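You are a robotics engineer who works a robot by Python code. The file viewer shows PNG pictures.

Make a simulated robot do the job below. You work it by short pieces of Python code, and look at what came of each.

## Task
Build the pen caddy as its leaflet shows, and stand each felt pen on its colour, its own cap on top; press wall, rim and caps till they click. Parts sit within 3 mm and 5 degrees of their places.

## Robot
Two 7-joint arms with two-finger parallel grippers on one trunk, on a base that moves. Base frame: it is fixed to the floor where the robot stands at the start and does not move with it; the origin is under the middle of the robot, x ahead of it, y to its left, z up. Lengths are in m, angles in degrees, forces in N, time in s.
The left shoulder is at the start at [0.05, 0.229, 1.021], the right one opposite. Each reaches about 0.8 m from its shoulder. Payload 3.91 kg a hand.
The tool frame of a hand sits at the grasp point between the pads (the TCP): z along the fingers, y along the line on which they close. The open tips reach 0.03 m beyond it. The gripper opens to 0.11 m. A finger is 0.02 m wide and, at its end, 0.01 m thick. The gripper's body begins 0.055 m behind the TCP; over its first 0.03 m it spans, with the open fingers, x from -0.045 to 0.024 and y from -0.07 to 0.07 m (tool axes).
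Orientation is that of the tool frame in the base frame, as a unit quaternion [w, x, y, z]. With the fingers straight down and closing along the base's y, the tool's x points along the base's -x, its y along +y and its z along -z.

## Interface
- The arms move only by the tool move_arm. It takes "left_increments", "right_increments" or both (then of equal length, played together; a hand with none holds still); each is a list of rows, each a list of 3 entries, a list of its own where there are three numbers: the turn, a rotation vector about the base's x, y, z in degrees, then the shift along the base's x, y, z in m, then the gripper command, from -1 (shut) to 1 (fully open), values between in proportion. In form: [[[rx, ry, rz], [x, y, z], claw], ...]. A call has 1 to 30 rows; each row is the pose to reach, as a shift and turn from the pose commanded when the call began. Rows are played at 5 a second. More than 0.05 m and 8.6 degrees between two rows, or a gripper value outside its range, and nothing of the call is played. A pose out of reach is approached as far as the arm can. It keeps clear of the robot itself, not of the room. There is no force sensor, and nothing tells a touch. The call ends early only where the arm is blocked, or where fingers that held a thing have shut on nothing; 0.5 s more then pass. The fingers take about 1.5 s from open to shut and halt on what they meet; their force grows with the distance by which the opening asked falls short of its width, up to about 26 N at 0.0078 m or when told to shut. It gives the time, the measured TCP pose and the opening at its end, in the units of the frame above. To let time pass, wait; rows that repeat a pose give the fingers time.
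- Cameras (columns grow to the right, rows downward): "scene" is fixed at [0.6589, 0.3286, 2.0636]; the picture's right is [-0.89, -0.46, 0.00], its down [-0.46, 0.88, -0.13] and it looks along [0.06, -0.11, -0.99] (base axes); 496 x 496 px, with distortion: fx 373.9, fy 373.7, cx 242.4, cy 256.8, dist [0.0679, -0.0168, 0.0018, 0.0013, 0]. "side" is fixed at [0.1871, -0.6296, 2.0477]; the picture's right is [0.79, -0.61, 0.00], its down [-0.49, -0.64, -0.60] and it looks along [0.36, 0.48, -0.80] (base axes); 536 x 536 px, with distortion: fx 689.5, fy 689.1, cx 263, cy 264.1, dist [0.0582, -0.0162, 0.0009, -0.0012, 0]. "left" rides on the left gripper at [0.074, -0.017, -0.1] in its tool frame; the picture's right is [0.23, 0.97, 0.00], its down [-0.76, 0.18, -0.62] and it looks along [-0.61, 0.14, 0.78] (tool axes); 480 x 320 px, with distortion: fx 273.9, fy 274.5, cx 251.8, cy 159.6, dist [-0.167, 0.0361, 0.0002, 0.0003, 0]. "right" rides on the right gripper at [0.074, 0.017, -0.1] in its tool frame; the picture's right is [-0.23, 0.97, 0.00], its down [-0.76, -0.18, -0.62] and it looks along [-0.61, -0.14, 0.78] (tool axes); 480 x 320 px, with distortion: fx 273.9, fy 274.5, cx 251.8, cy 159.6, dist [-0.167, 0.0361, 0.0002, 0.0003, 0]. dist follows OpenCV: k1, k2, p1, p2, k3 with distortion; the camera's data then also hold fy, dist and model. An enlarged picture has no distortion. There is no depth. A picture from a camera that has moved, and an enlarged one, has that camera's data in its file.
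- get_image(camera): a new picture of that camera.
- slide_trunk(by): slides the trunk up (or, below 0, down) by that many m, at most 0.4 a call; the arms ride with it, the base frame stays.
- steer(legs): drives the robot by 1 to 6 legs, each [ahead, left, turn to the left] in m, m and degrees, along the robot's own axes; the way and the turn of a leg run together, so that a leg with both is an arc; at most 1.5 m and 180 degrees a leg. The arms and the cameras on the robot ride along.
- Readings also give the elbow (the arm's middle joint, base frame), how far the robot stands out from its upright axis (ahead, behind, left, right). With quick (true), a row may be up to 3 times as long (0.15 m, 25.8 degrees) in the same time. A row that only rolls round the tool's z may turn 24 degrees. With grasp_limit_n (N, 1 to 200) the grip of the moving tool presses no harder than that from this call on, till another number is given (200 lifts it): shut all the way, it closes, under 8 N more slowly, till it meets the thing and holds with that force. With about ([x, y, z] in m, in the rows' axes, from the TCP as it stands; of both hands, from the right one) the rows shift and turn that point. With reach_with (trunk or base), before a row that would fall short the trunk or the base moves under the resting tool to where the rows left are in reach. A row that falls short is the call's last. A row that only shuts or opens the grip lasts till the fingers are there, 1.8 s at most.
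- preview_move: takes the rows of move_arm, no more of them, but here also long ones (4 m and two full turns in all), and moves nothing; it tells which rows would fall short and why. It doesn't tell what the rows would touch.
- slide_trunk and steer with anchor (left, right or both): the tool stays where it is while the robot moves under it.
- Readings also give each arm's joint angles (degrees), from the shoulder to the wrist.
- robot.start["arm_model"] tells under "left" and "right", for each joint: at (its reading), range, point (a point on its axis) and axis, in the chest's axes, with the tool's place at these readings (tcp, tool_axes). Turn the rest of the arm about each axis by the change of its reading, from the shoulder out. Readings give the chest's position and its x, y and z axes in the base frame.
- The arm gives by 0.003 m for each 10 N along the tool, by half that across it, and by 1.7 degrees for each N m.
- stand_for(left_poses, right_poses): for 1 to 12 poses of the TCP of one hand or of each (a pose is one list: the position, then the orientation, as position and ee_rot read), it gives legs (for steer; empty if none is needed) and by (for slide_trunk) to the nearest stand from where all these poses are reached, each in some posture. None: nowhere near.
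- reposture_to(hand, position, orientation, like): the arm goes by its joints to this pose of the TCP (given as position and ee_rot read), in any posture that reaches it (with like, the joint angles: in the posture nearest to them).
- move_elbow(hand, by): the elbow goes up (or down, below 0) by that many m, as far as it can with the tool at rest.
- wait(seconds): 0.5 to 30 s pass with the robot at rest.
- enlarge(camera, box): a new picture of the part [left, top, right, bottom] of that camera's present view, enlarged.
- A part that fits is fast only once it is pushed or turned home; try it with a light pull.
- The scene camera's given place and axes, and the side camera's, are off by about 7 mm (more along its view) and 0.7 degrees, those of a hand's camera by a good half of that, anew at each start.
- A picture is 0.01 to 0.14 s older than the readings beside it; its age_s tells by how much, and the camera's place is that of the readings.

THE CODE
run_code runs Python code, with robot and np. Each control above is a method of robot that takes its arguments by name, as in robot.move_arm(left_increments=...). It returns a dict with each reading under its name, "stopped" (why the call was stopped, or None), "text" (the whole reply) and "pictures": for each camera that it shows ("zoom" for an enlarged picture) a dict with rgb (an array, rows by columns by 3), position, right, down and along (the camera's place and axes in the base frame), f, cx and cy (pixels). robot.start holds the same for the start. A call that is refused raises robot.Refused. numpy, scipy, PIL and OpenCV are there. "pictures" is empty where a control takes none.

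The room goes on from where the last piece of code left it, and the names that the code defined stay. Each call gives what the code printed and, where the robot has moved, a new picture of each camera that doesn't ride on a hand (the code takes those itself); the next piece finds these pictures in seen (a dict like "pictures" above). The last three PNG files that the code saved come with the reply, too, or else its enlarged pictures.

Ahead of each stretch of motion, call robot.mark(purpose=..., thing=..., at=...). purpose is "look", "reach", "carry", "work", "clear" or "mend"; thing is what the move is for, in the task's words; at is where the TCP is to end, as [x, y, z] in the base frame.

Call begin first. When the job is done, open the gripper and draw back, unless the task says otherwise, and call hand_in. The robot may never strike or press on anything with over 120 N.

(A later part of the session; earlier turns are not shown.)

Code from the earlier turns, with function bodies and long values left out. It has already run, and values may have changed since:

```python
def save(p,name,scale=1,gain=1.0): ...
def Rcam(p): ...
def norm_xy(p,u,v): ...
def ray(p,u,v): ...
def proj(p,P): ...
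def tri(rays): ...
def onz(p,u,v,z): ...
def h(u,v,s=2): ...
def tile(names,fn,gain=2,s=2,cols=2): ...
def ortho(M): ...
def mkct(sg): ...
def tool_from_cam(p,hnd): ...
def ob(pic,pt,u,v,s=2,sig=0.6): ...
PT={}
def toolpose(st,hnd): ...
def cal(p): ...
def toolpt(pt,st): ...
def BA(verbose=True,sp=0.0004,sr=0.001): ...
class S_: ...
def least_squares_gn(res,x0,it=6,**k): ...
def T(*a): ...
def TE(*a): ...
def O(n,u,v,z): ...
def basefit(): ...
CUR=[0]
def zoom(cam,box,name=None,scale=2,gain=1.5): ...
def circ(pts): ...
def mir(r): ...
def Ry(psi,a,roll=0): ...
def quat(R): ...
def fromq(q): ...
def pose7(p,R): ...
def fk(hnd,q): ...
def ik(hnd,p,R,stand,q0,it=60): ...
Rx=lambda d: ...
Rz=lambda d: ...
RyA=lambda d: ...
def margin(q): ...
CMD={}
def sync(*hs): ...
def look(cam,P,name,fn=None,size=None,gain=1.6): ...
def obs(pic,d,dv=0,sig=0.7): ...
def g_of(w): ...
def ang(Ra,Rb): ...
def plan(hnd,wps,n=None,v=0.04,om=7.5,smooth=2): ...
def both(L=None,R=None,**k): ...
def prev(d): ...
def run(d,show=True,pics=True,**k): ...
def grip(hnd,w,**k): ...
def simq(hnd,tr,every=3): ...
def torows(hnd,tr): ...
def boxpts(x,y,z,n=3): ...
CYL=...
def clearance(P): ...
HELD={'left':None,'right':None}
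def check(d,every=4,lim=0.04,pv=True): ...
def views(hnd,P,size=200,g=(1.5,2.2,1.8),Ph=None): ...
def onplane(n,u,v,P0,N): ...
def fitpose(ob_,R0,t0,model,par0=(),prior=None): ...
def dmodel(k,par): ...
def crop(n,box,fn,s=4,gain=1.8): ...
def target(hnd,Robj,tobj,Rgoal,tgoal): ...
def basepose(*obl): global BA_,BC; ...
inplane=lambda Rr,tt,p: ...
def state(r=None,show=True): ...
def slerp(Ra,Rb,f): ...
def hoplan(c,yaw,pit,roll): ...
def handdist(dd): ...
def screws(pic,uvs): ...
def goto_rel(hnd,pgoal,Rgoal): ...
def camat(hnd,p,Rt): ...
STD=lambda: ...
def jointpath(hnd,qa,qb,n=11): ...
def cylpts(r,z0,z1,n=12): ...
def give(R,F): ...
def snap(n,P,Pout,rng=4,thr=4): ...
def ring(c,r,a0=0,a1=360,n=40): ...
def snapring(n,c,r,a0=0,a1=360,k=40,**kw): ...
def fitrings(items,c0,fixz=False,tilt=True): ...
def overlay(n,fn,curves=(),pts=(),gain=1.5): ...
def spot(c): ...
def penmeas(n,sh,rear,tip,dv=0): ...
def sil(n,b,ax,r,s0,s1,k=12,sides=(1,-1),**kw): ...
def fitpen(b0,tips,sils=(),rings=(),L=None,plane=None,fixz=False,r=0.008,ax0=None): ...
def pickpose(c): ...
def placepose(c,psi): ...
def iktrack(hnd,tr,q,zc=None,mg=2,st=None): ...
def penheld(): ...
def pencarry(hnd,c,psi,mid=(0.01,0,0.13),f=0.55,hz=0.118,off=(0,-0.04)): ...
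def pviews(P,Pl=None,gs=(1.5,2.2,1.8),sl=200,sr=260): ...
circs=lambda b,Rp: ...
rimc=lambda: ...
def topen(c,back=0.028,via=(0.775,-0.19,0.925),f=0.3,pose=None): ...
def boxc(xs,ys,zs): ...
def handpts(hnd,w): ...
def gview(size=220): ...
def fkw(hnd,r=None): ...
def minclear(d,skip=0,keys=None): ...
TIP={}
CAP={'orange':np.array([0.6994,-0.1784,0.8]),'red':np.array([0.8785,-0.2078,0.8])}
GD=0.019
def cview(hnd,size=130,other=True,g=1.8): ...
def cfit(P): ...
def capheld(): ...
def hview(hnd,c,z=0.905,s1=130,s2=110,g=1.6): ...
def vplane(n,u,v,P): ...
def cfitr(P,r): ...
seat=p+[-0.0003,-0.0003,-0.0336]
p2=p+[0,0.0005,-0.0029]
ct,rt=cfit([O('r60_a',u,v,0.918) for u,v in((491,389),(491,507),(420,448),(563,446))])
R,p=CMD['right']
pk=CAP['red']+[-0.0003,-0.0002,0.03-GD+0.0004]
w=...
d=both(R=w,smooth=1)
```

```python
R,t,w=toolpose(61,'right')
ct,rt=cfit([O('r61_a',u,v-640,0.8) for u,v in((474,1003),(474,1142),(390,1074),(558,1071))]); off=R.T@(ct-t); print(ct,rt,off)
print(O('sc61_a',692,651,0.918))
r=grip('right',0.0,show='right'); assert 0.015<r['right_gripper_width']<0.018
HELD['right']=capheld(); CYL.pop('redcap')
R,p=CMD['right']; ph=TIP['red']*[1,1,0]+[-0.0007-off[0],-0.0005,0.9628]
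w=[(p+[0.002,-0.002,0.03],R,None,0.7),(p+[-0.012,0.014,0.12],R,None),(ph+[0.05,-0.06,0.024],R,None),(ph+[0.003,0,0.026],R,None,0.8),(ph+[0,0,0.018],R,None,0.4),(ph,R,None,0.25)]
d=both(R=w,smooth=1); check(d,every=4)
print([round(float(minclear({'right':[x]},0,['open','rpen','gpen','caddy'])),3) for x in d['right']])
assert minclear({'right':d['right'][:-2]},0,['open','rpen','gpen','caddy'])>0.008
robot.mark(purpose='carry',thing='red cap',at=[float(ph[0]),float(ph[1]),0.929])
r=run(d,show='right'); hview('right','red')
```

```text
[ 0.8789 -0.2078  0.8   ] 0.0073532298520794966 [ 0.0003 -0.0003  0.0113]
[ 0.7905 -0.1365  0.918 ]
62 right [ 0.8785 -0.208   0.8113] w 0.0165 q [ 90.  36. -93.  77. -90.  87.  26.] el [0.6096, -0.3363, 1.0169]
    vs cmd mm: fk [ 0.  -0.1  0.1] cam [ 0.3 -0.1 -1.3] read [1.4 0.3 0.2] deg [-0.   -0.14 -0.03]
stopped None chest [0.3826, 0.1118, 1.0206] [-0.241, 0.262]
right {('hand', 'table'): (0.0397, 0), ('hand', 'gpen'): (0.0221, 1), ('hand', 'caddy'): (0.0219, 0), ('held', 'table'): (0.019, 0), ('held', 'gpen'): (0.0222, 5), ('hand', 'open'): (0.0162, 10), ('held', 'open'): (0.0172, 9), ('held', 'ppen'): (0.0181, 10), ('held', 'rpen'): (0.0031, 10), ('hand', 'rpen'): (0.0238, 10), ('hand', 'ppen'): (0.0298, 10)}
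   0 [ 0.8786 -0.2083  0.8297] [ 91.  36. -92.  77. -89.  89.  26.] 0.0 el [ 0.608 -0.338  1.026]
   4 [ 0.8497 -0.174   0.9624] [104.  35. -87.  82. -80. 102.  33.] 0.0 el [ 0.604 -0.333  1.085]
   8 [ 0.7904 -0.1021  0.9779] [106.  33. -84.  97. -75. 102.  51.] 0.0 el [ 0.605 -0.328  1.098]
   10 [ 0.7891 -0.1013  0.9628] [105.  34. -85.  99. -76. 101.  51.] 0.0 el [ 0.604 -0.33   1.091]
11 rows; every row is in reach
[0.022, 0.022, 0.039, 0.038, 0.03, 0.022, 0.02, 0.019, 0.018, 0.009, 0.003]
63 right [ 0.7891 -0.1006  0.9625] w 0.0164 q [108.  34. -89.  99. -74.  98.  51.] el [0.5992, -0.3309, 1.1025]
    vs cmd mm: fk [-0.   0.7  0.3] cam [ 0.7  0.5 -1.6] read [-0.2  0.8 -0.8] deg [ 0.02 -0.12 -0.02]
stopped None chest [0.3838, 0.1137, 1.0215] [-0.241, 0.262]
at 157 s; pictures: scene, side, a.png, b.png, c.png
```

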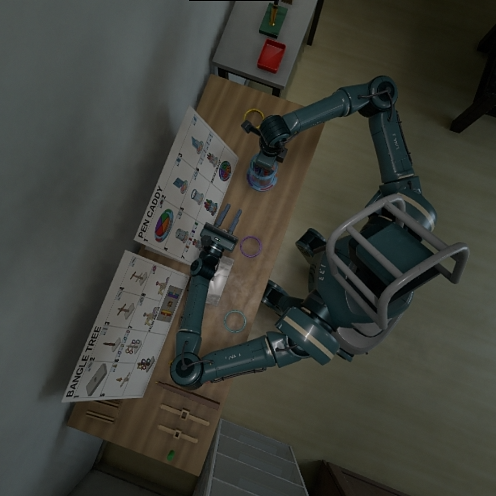

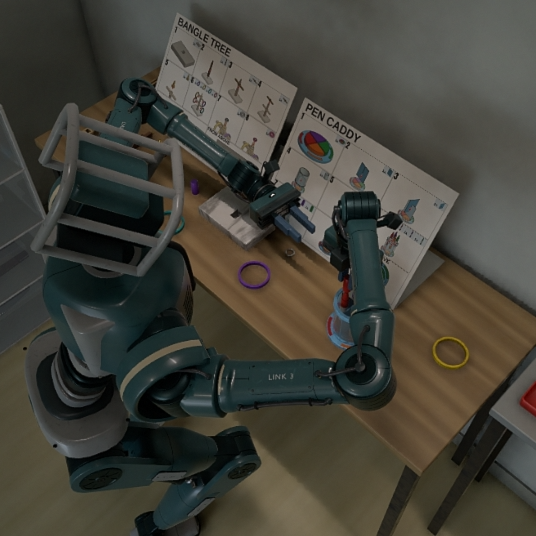

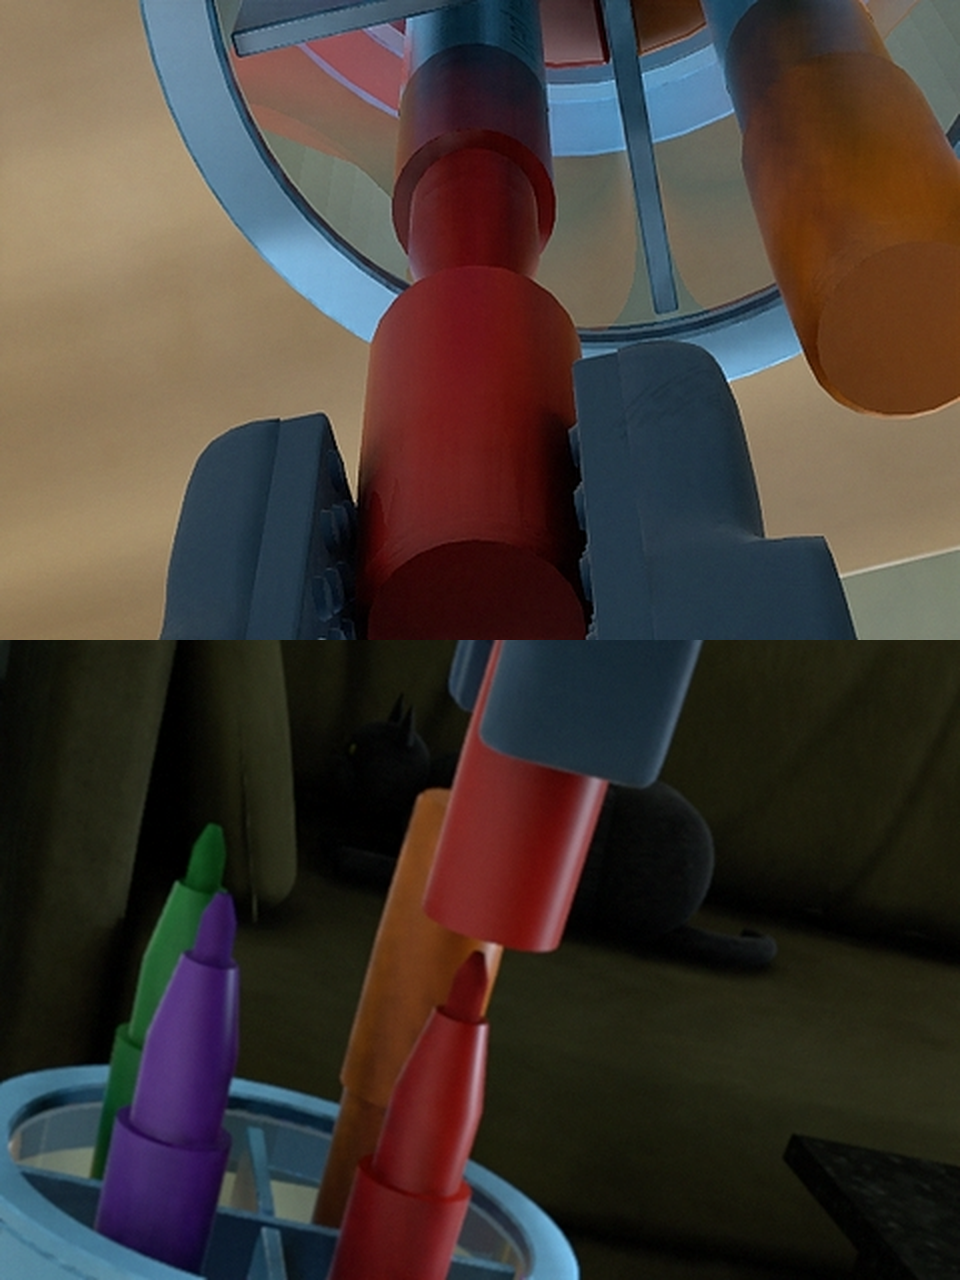

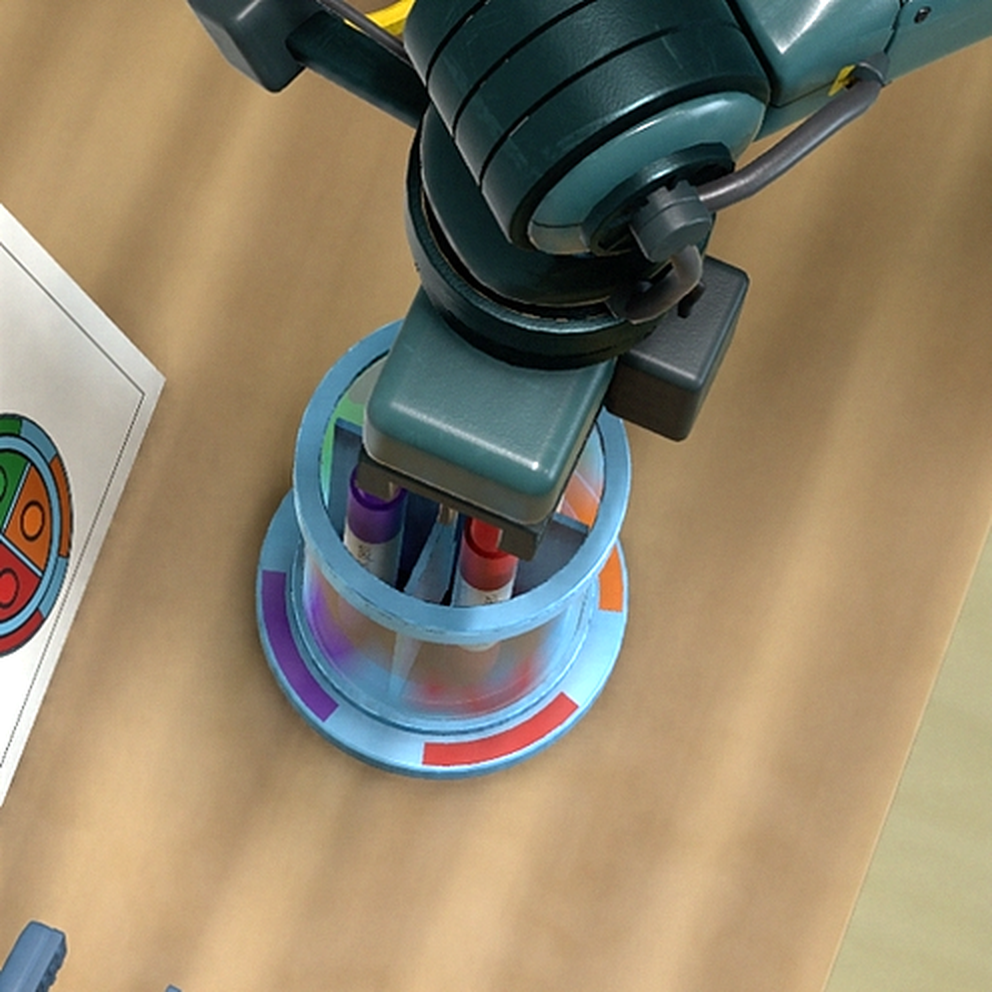

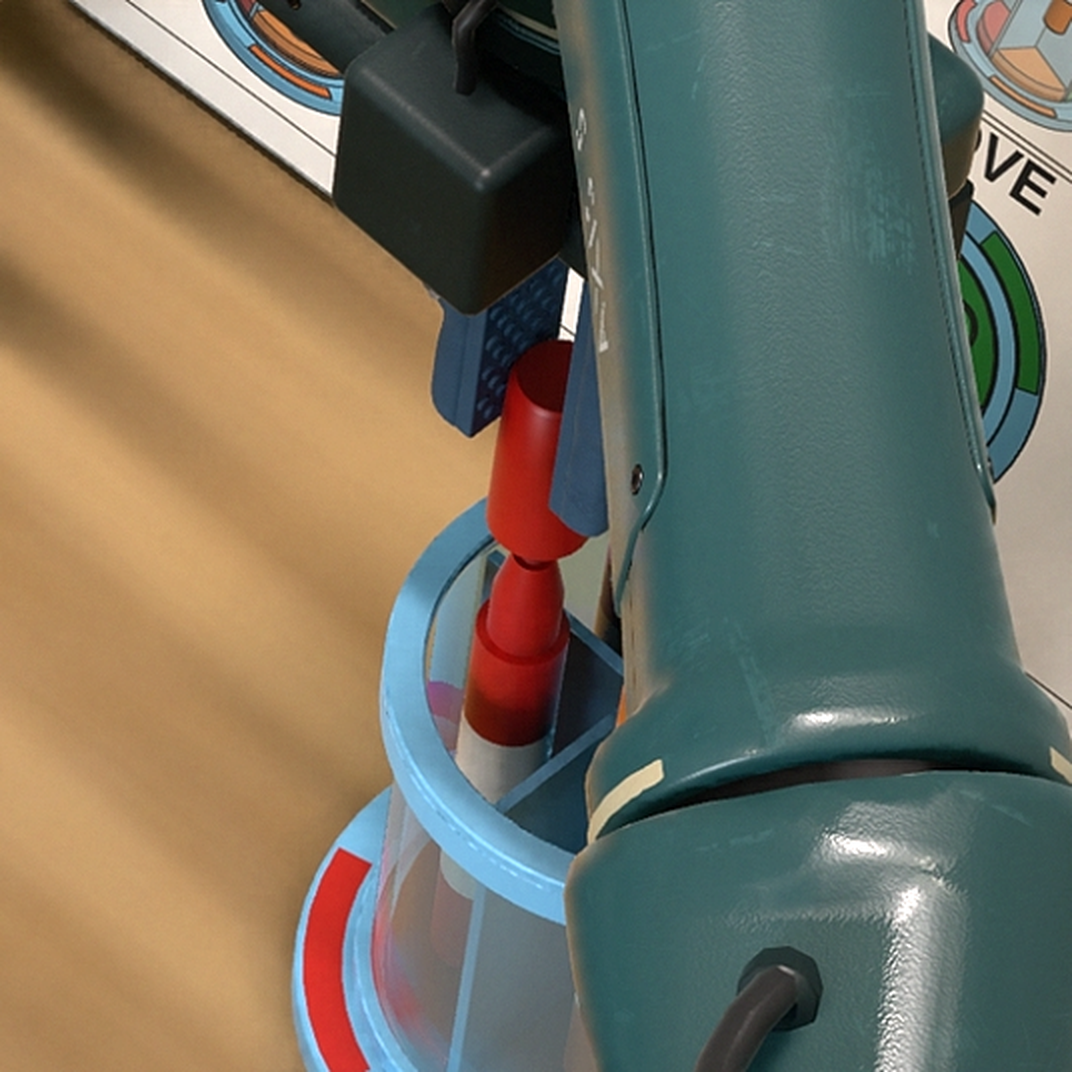

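```python
R,t,w=toolpose(63,'right'); zb=(t+R@[0,0,0.0513])[2]
ps,pr=cfit([O('r63_a',u,v,0.878) for u,v in((392,210),(555,208),(474,130),(414,155),(533,154),(546,243),(403,246))])
cb=cfitr([O('r63_a',u,v,zb) for u,v in((478,266),(369,347),(579,345),(409,289),(548,293))],0.009)
print(ps,pr,cb,(cb-ps)*1000)
c2=(vplane('l63_a',423,907-640,TIP['red'])+vplane('l63_a',558,945-640,TIP['red']))/2; p2=vplane('l63_a',479,952-640,TIP['red']); print(c2,p2,(c2-p2)*1000)
e=np.array([((cb-ps)[0]+(c2-p2)[0])/2,(cb-ps)[1],((cb-ps)[2]+(c2-p2)[2]+0.0298)/2]); print(e); assert np.abs(e[:2]).max()<0.0015
R,p=CMD['right']; seat=p-e
def capon(hnd,seat,R,c):
    d={hnd:plan(hnd,[(seat+[0,0,0.028],R,None,0.15),(seat+[0,0,0.012],R,None,0.17),(seat,R,None,0.1)],smooth=1)}
    r=run(d,show=hnd); Rt,t,w=toolpose(CUR[0],hnd); assert t[2]-seat[2]<0.002
    robot.mark(purpose='work',thing=c+' cap (press till it clicks)',at=[float(a) for a in seat+[0,0,-0.001]])
    return run({hnd:[(seat+k*(give(R,20)+[0,0,-0.0008]),R,-1.0) for k in(0.27,0.54,0.8,1,1)]},show=hnd)
r=capon('right',seat,R,'red'); hview('right','red',z=0.885)
```

```text
[ 0.79   -0.1005  0.878 ] 0.007887504968224227 [ 0.7895 -0.1005  0.9112] [-0.5262 -0.0062 33.1956]
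[ 0.7895 -0.1007  0.9117] [ 0.7899 -0.1008  0.9084] [-0.4845  0.0736  3.358 ]
[-0.0005 -0.      0.0332]
64 right [ 0.79   -0.1014  0.9306] w 0.0164 q [104.  35. -90. 101. -77.  95.  51.] el [0.601, -0.3333, 1.0844]
    vs cmd mm: fk [ 0.2 -0.2  1.4] cam [ 1.3 -0.6  0.4] read [0.1 0.5 0.5] deg [ 0.05 -0.23 -0.04]
stopped None chest [0.3837, 0.1137, 1.0215] [-0.241, 0.262]
65 right [ 0.7899 -0.1009  0.9299] w 0.0164 q [104.  35. -90. 101. -77.  95.  52.] el [0.6, -0.3353, 1.0874]
    vs cmd mm: fk [0.6 0.1 8.1] cam [-0.2  0.6  5.2] read [-0.1  0.9  6. ] deg [ 0.05 -0.39 -0.06]
stopped None chest [0.3829, 0.1121, 1.0229] [-0.241, 0.262]
at 160 s; pictures: scene, side, a.png, b.png, c.png
```

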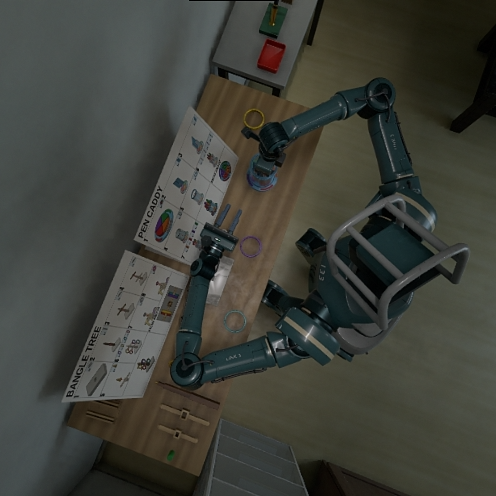

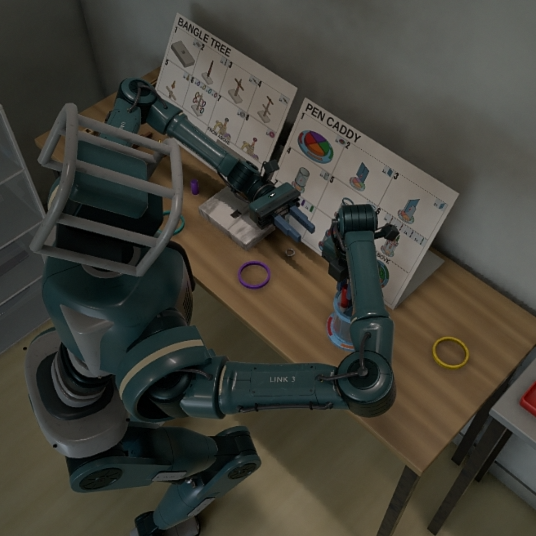

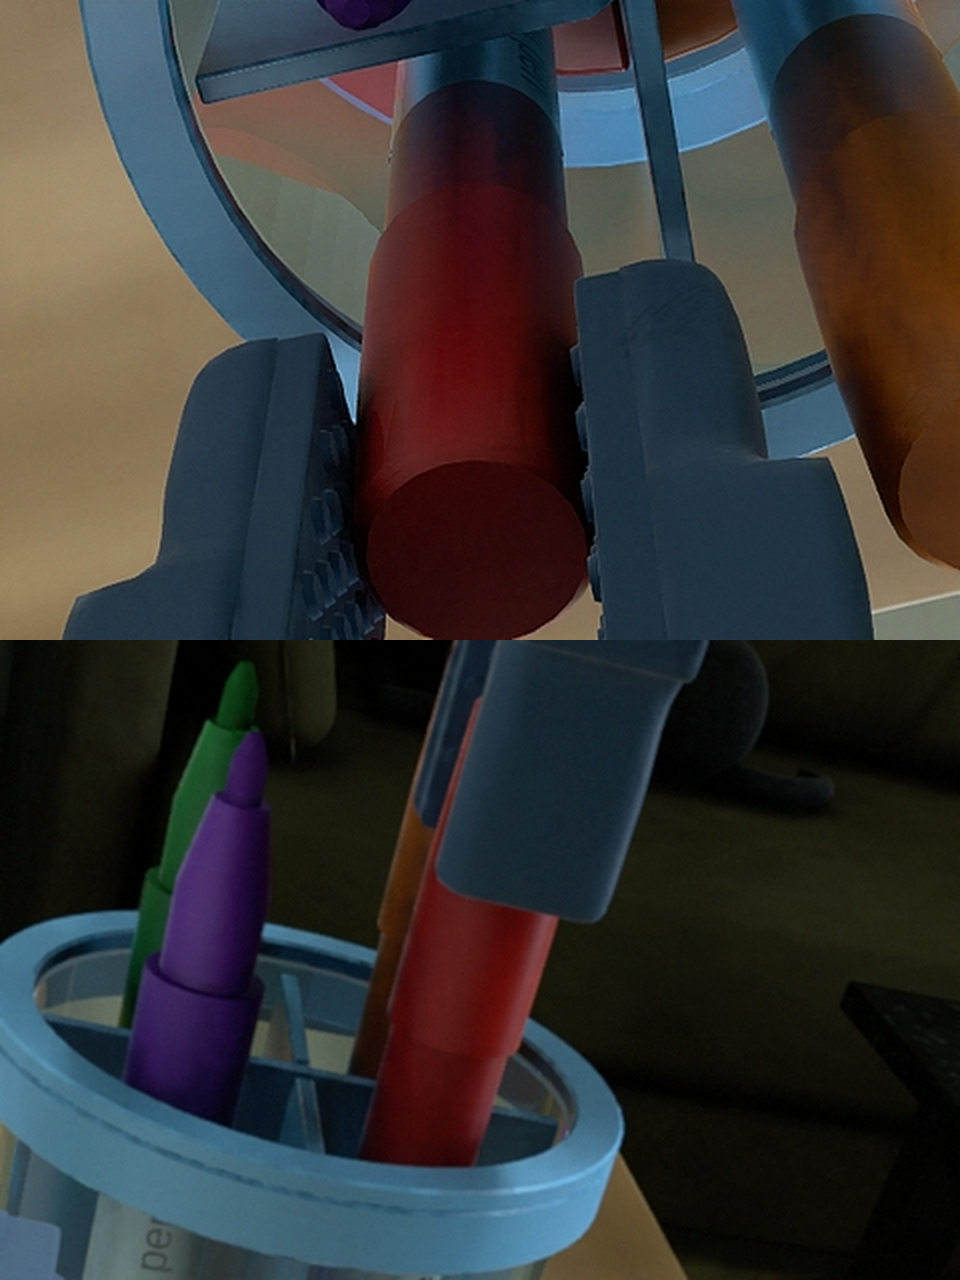

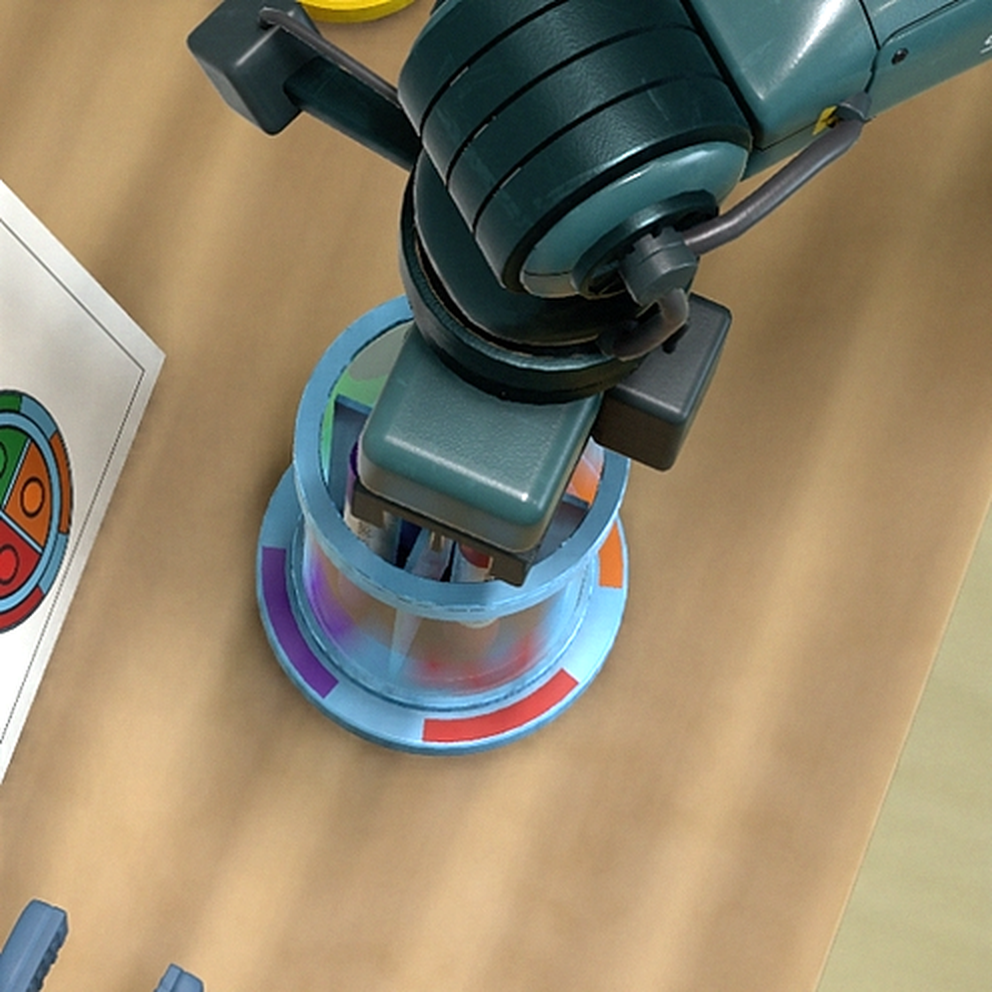

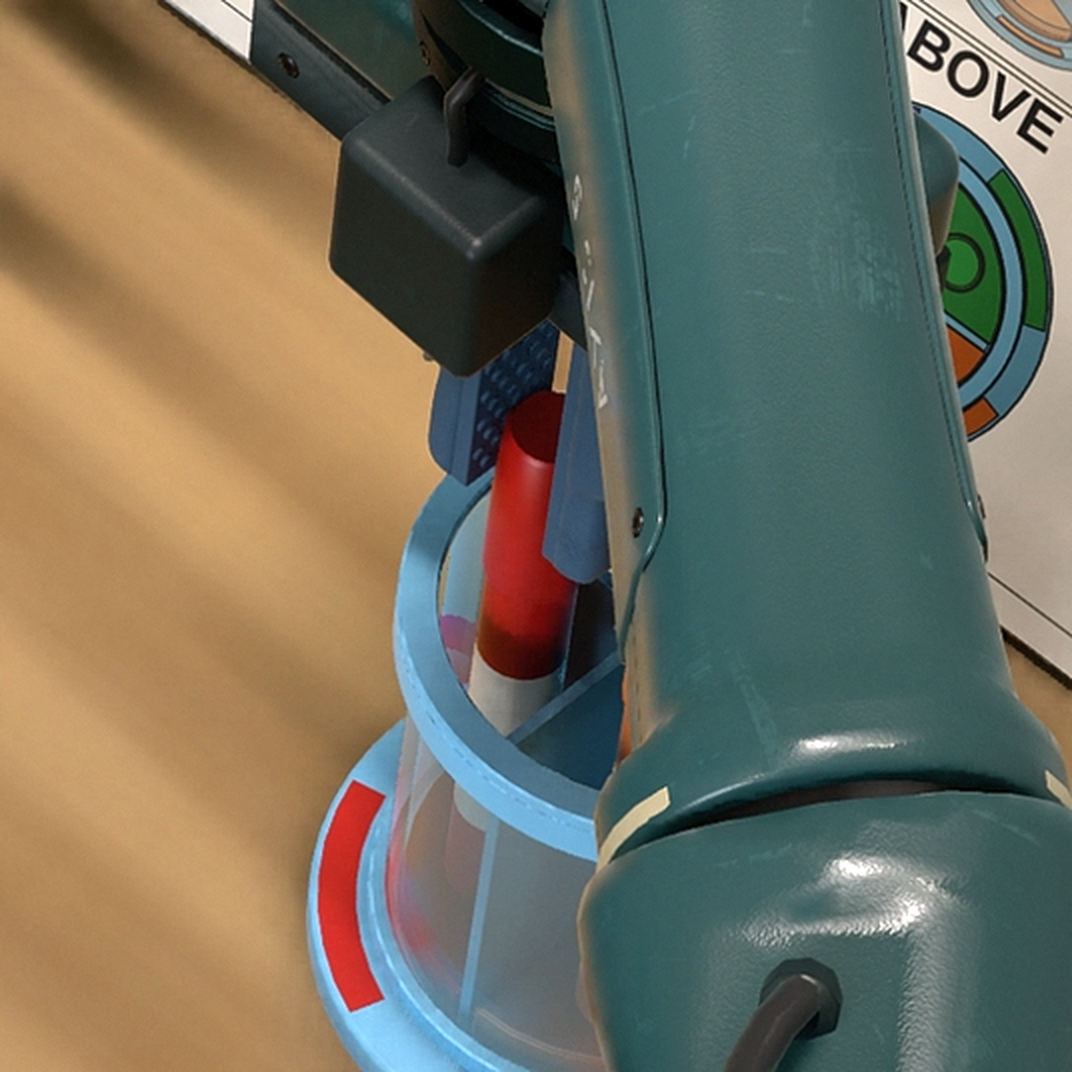

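```python
R,p=CMD['right']; robot.mark(purpose='work',thing='red cap (light pull to check)',at=[float(a) for a in seat+[0,0,0.0025]])
r=run({'right':[(seat+[x,0,z],R,-1.0) for x,z in((0,-0.004),(0,-0.0012),(-0.0003,0.001),(-0.0008,0.0027))]},show='right'); hview('right','red',z=0.885)
n=CUR[0]; look('left',spot('red')+[0.01,0,0.065],f'l{n}_b',size=200); overlay(f'l{n}_b','b.png',circs(spot('red')+[0,0,0.003],np.eye(3))+rimc(),gain=2)
```

```text
66 right [ 0.7888 -0.1013  0.9316] w 0.0164 q [104.  35. -90. 101. -77.  96.  52.] el [0.6038, -0.3327, 1.0878]
    vs cmd mm: fk [-0.1 -0.  -0.5] cam [ 0.7  0.5 -1.5] read [-0.4 -0.4 -0.8] deg [-0.   -0.1  -0.01]
stopped None chest [0.3829, 0.1115, 1.0214] [-0.241, 0.262]
at 161 s; pictures: scene, side, a.png, c.png, b.png
```

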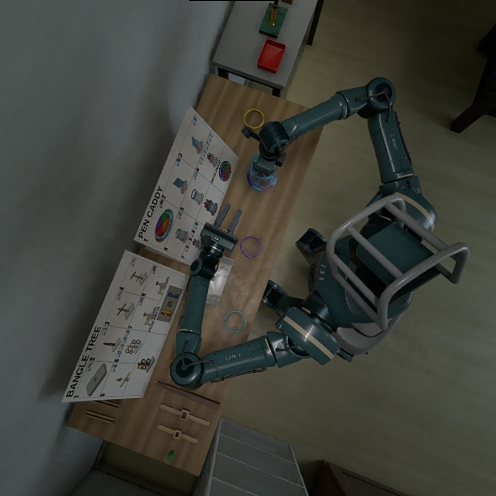

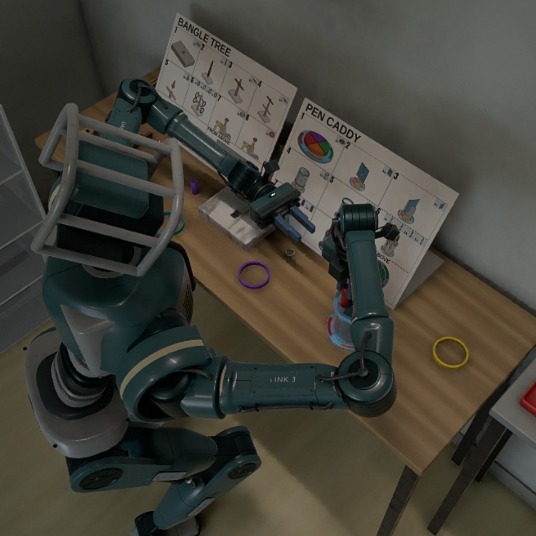

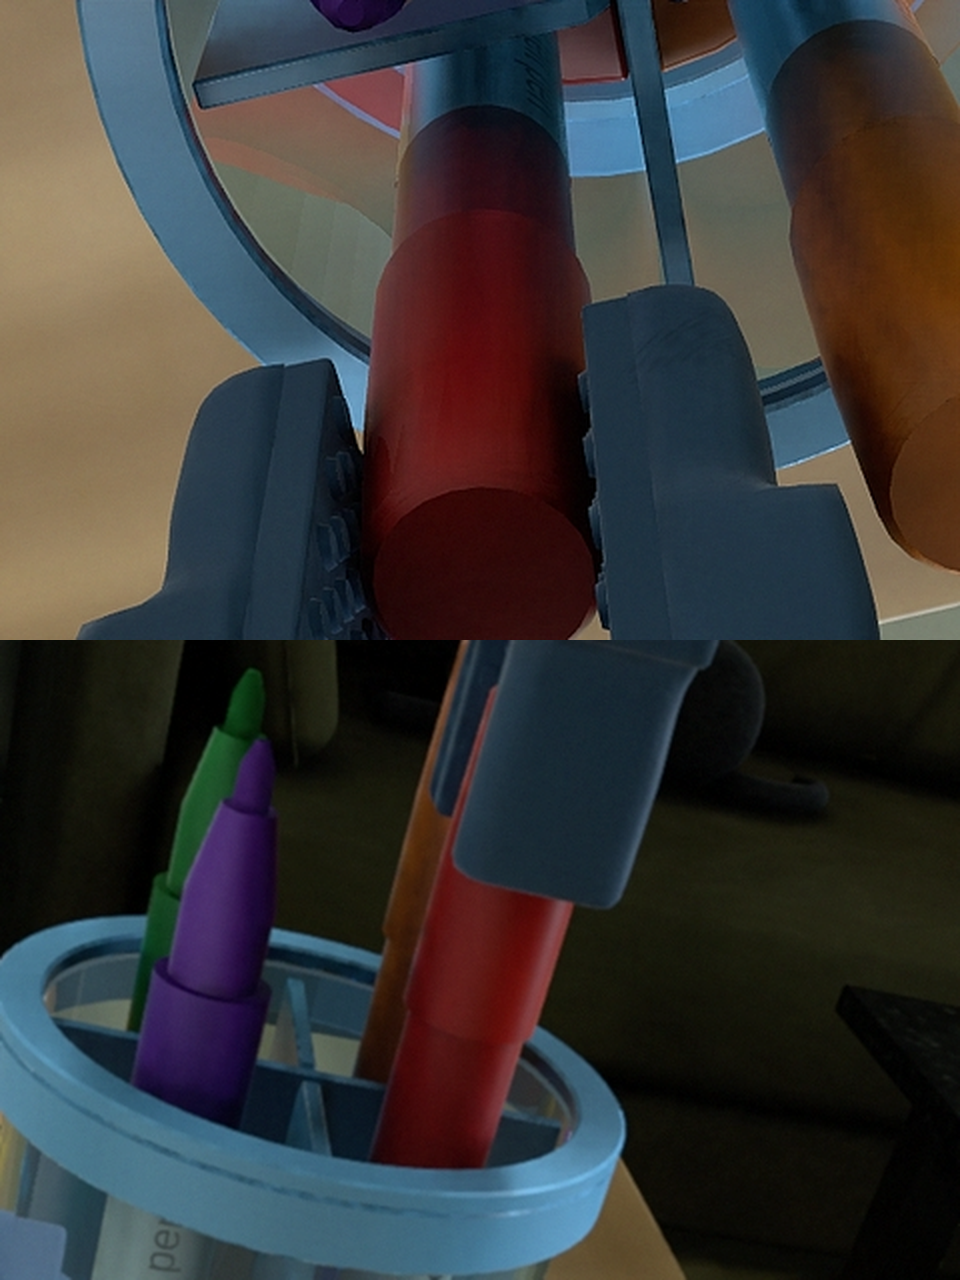

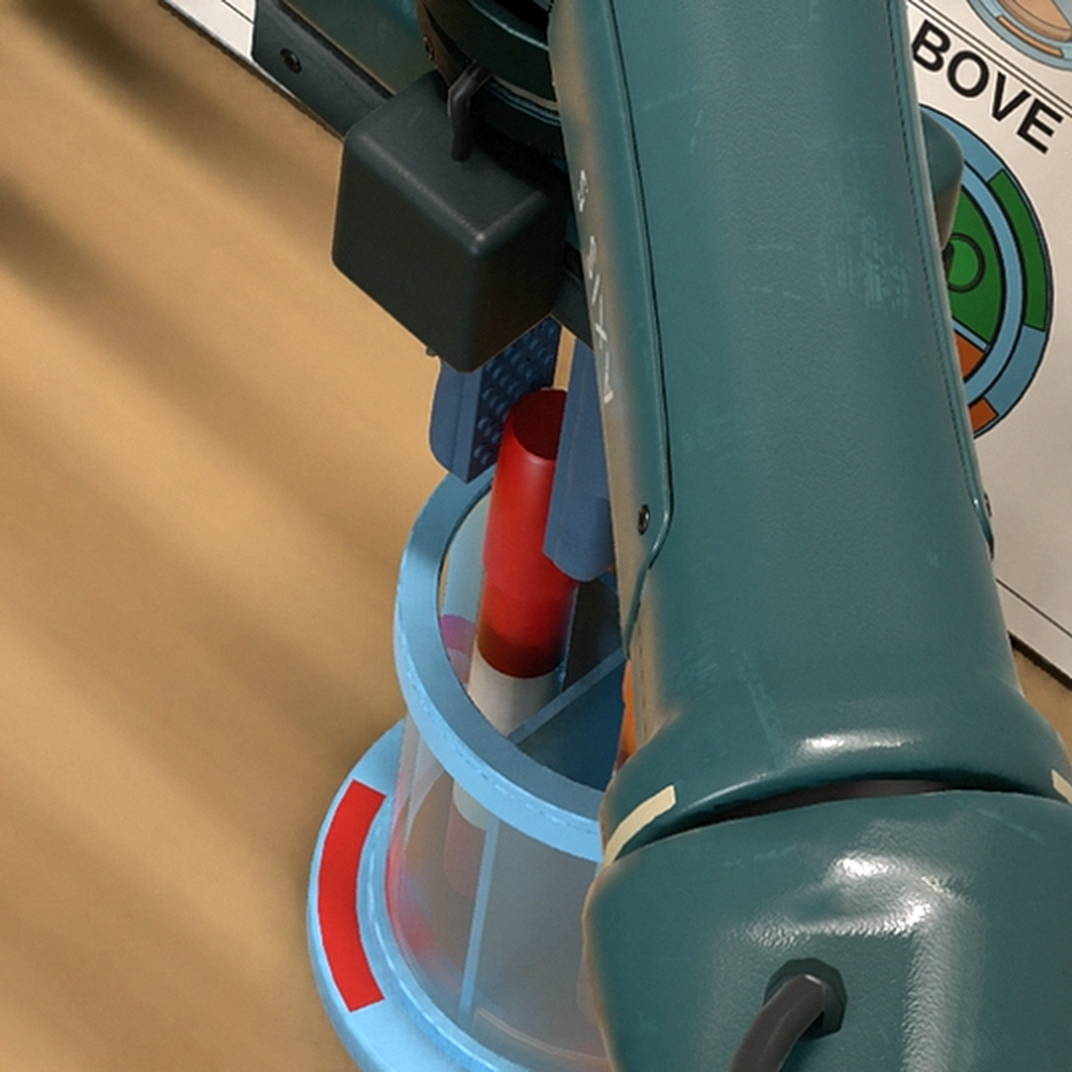

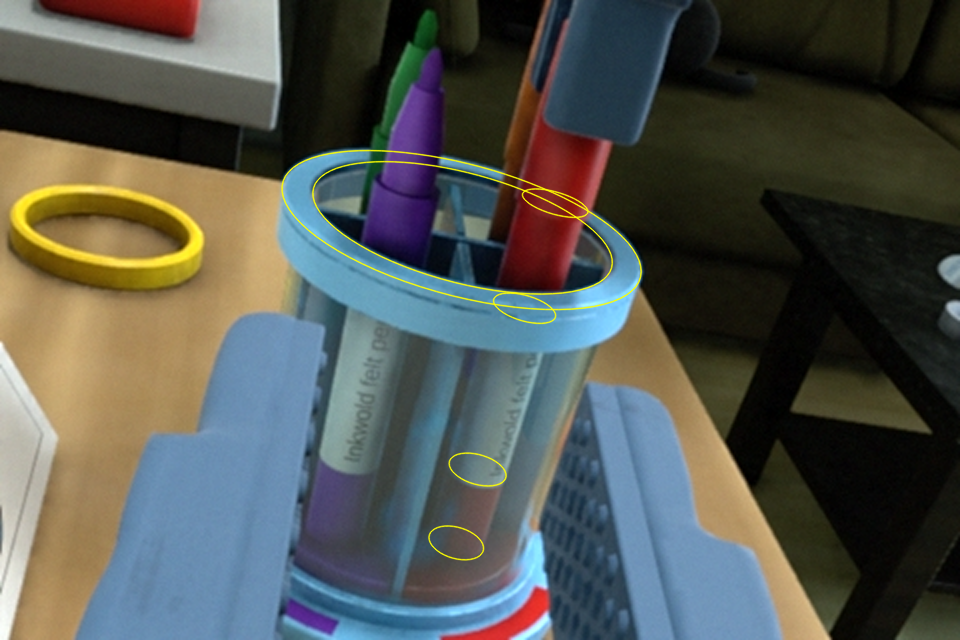

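```python
R,p=CMD['right']; p2=p+[-0.0002,0.0005,-0.0029]
robot.mark(purpose='carry',thing='capped red felt pen',at=[float(a) for a in p2])
r=run({'right':[(p+[-0.0002,0.0005,-0.0016],R,-1.0),(p2,R,-1.0),(p2,R,-1.0)]},pics=False)
robot.mark(purpose='clear',thing='red cap',at=[float(a) for a in p2+[0,0,0.035]])
r=grip('right',0.0245,show=True); HELD['right']=None
n=CUR[0]; look('right',TIP['red']*[1,1,0]+[0,-0.01,0.9],f'r{n}_a',size=220); tile([f'r{n}_a'],'a.png',gain=1.7)
look('scene',PT['purcap_top'],f'sc{n}_p'); look('side',PT['purcap_top'],f'si{n}_p'); look('scene',PT['grcap_top']+[0,-0.05,0],f'sc{n}_g'); look('side',PT['grcap_top'],f'si{n}_g')
tile([f'si{n}_p'],'b.png',gain=2); tile([f'sc{n}_g'],'c.png',gain=2.4)
```

```text
67 left [0.819  0.0897 0.9051] w 0.0287 q [  89.   59. -112.  116. -145.  -27.   41.] el [0.7035, 0.5401, 1.009]
    vs cmd mm: fk [-1.2 -0.3  0.1] cam [-1.1 -0.5  0.8] read [-0.3 -0.2 -0.9] deg [0.09 0.13 0.04]
67 right [ 0.7886 -0.1006  0.9297] w 0.0245 q [104.  35. -90. 102. -77.  95.  52.] el [0.6016, -0.334, 1.0881]
    vs cmd mm: fk [-0.2 -0.   0.4] cam [-0.5  0.5  0. ] read [1.4 0.6 0.4] deg [-0.   -0.1   0.02]
stopped None chest [0.3829, 0.1115, 1.0215] [-0.241, 0.262]
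at 162 s; pictures: scene, side, a.png, b.png, c.png
```

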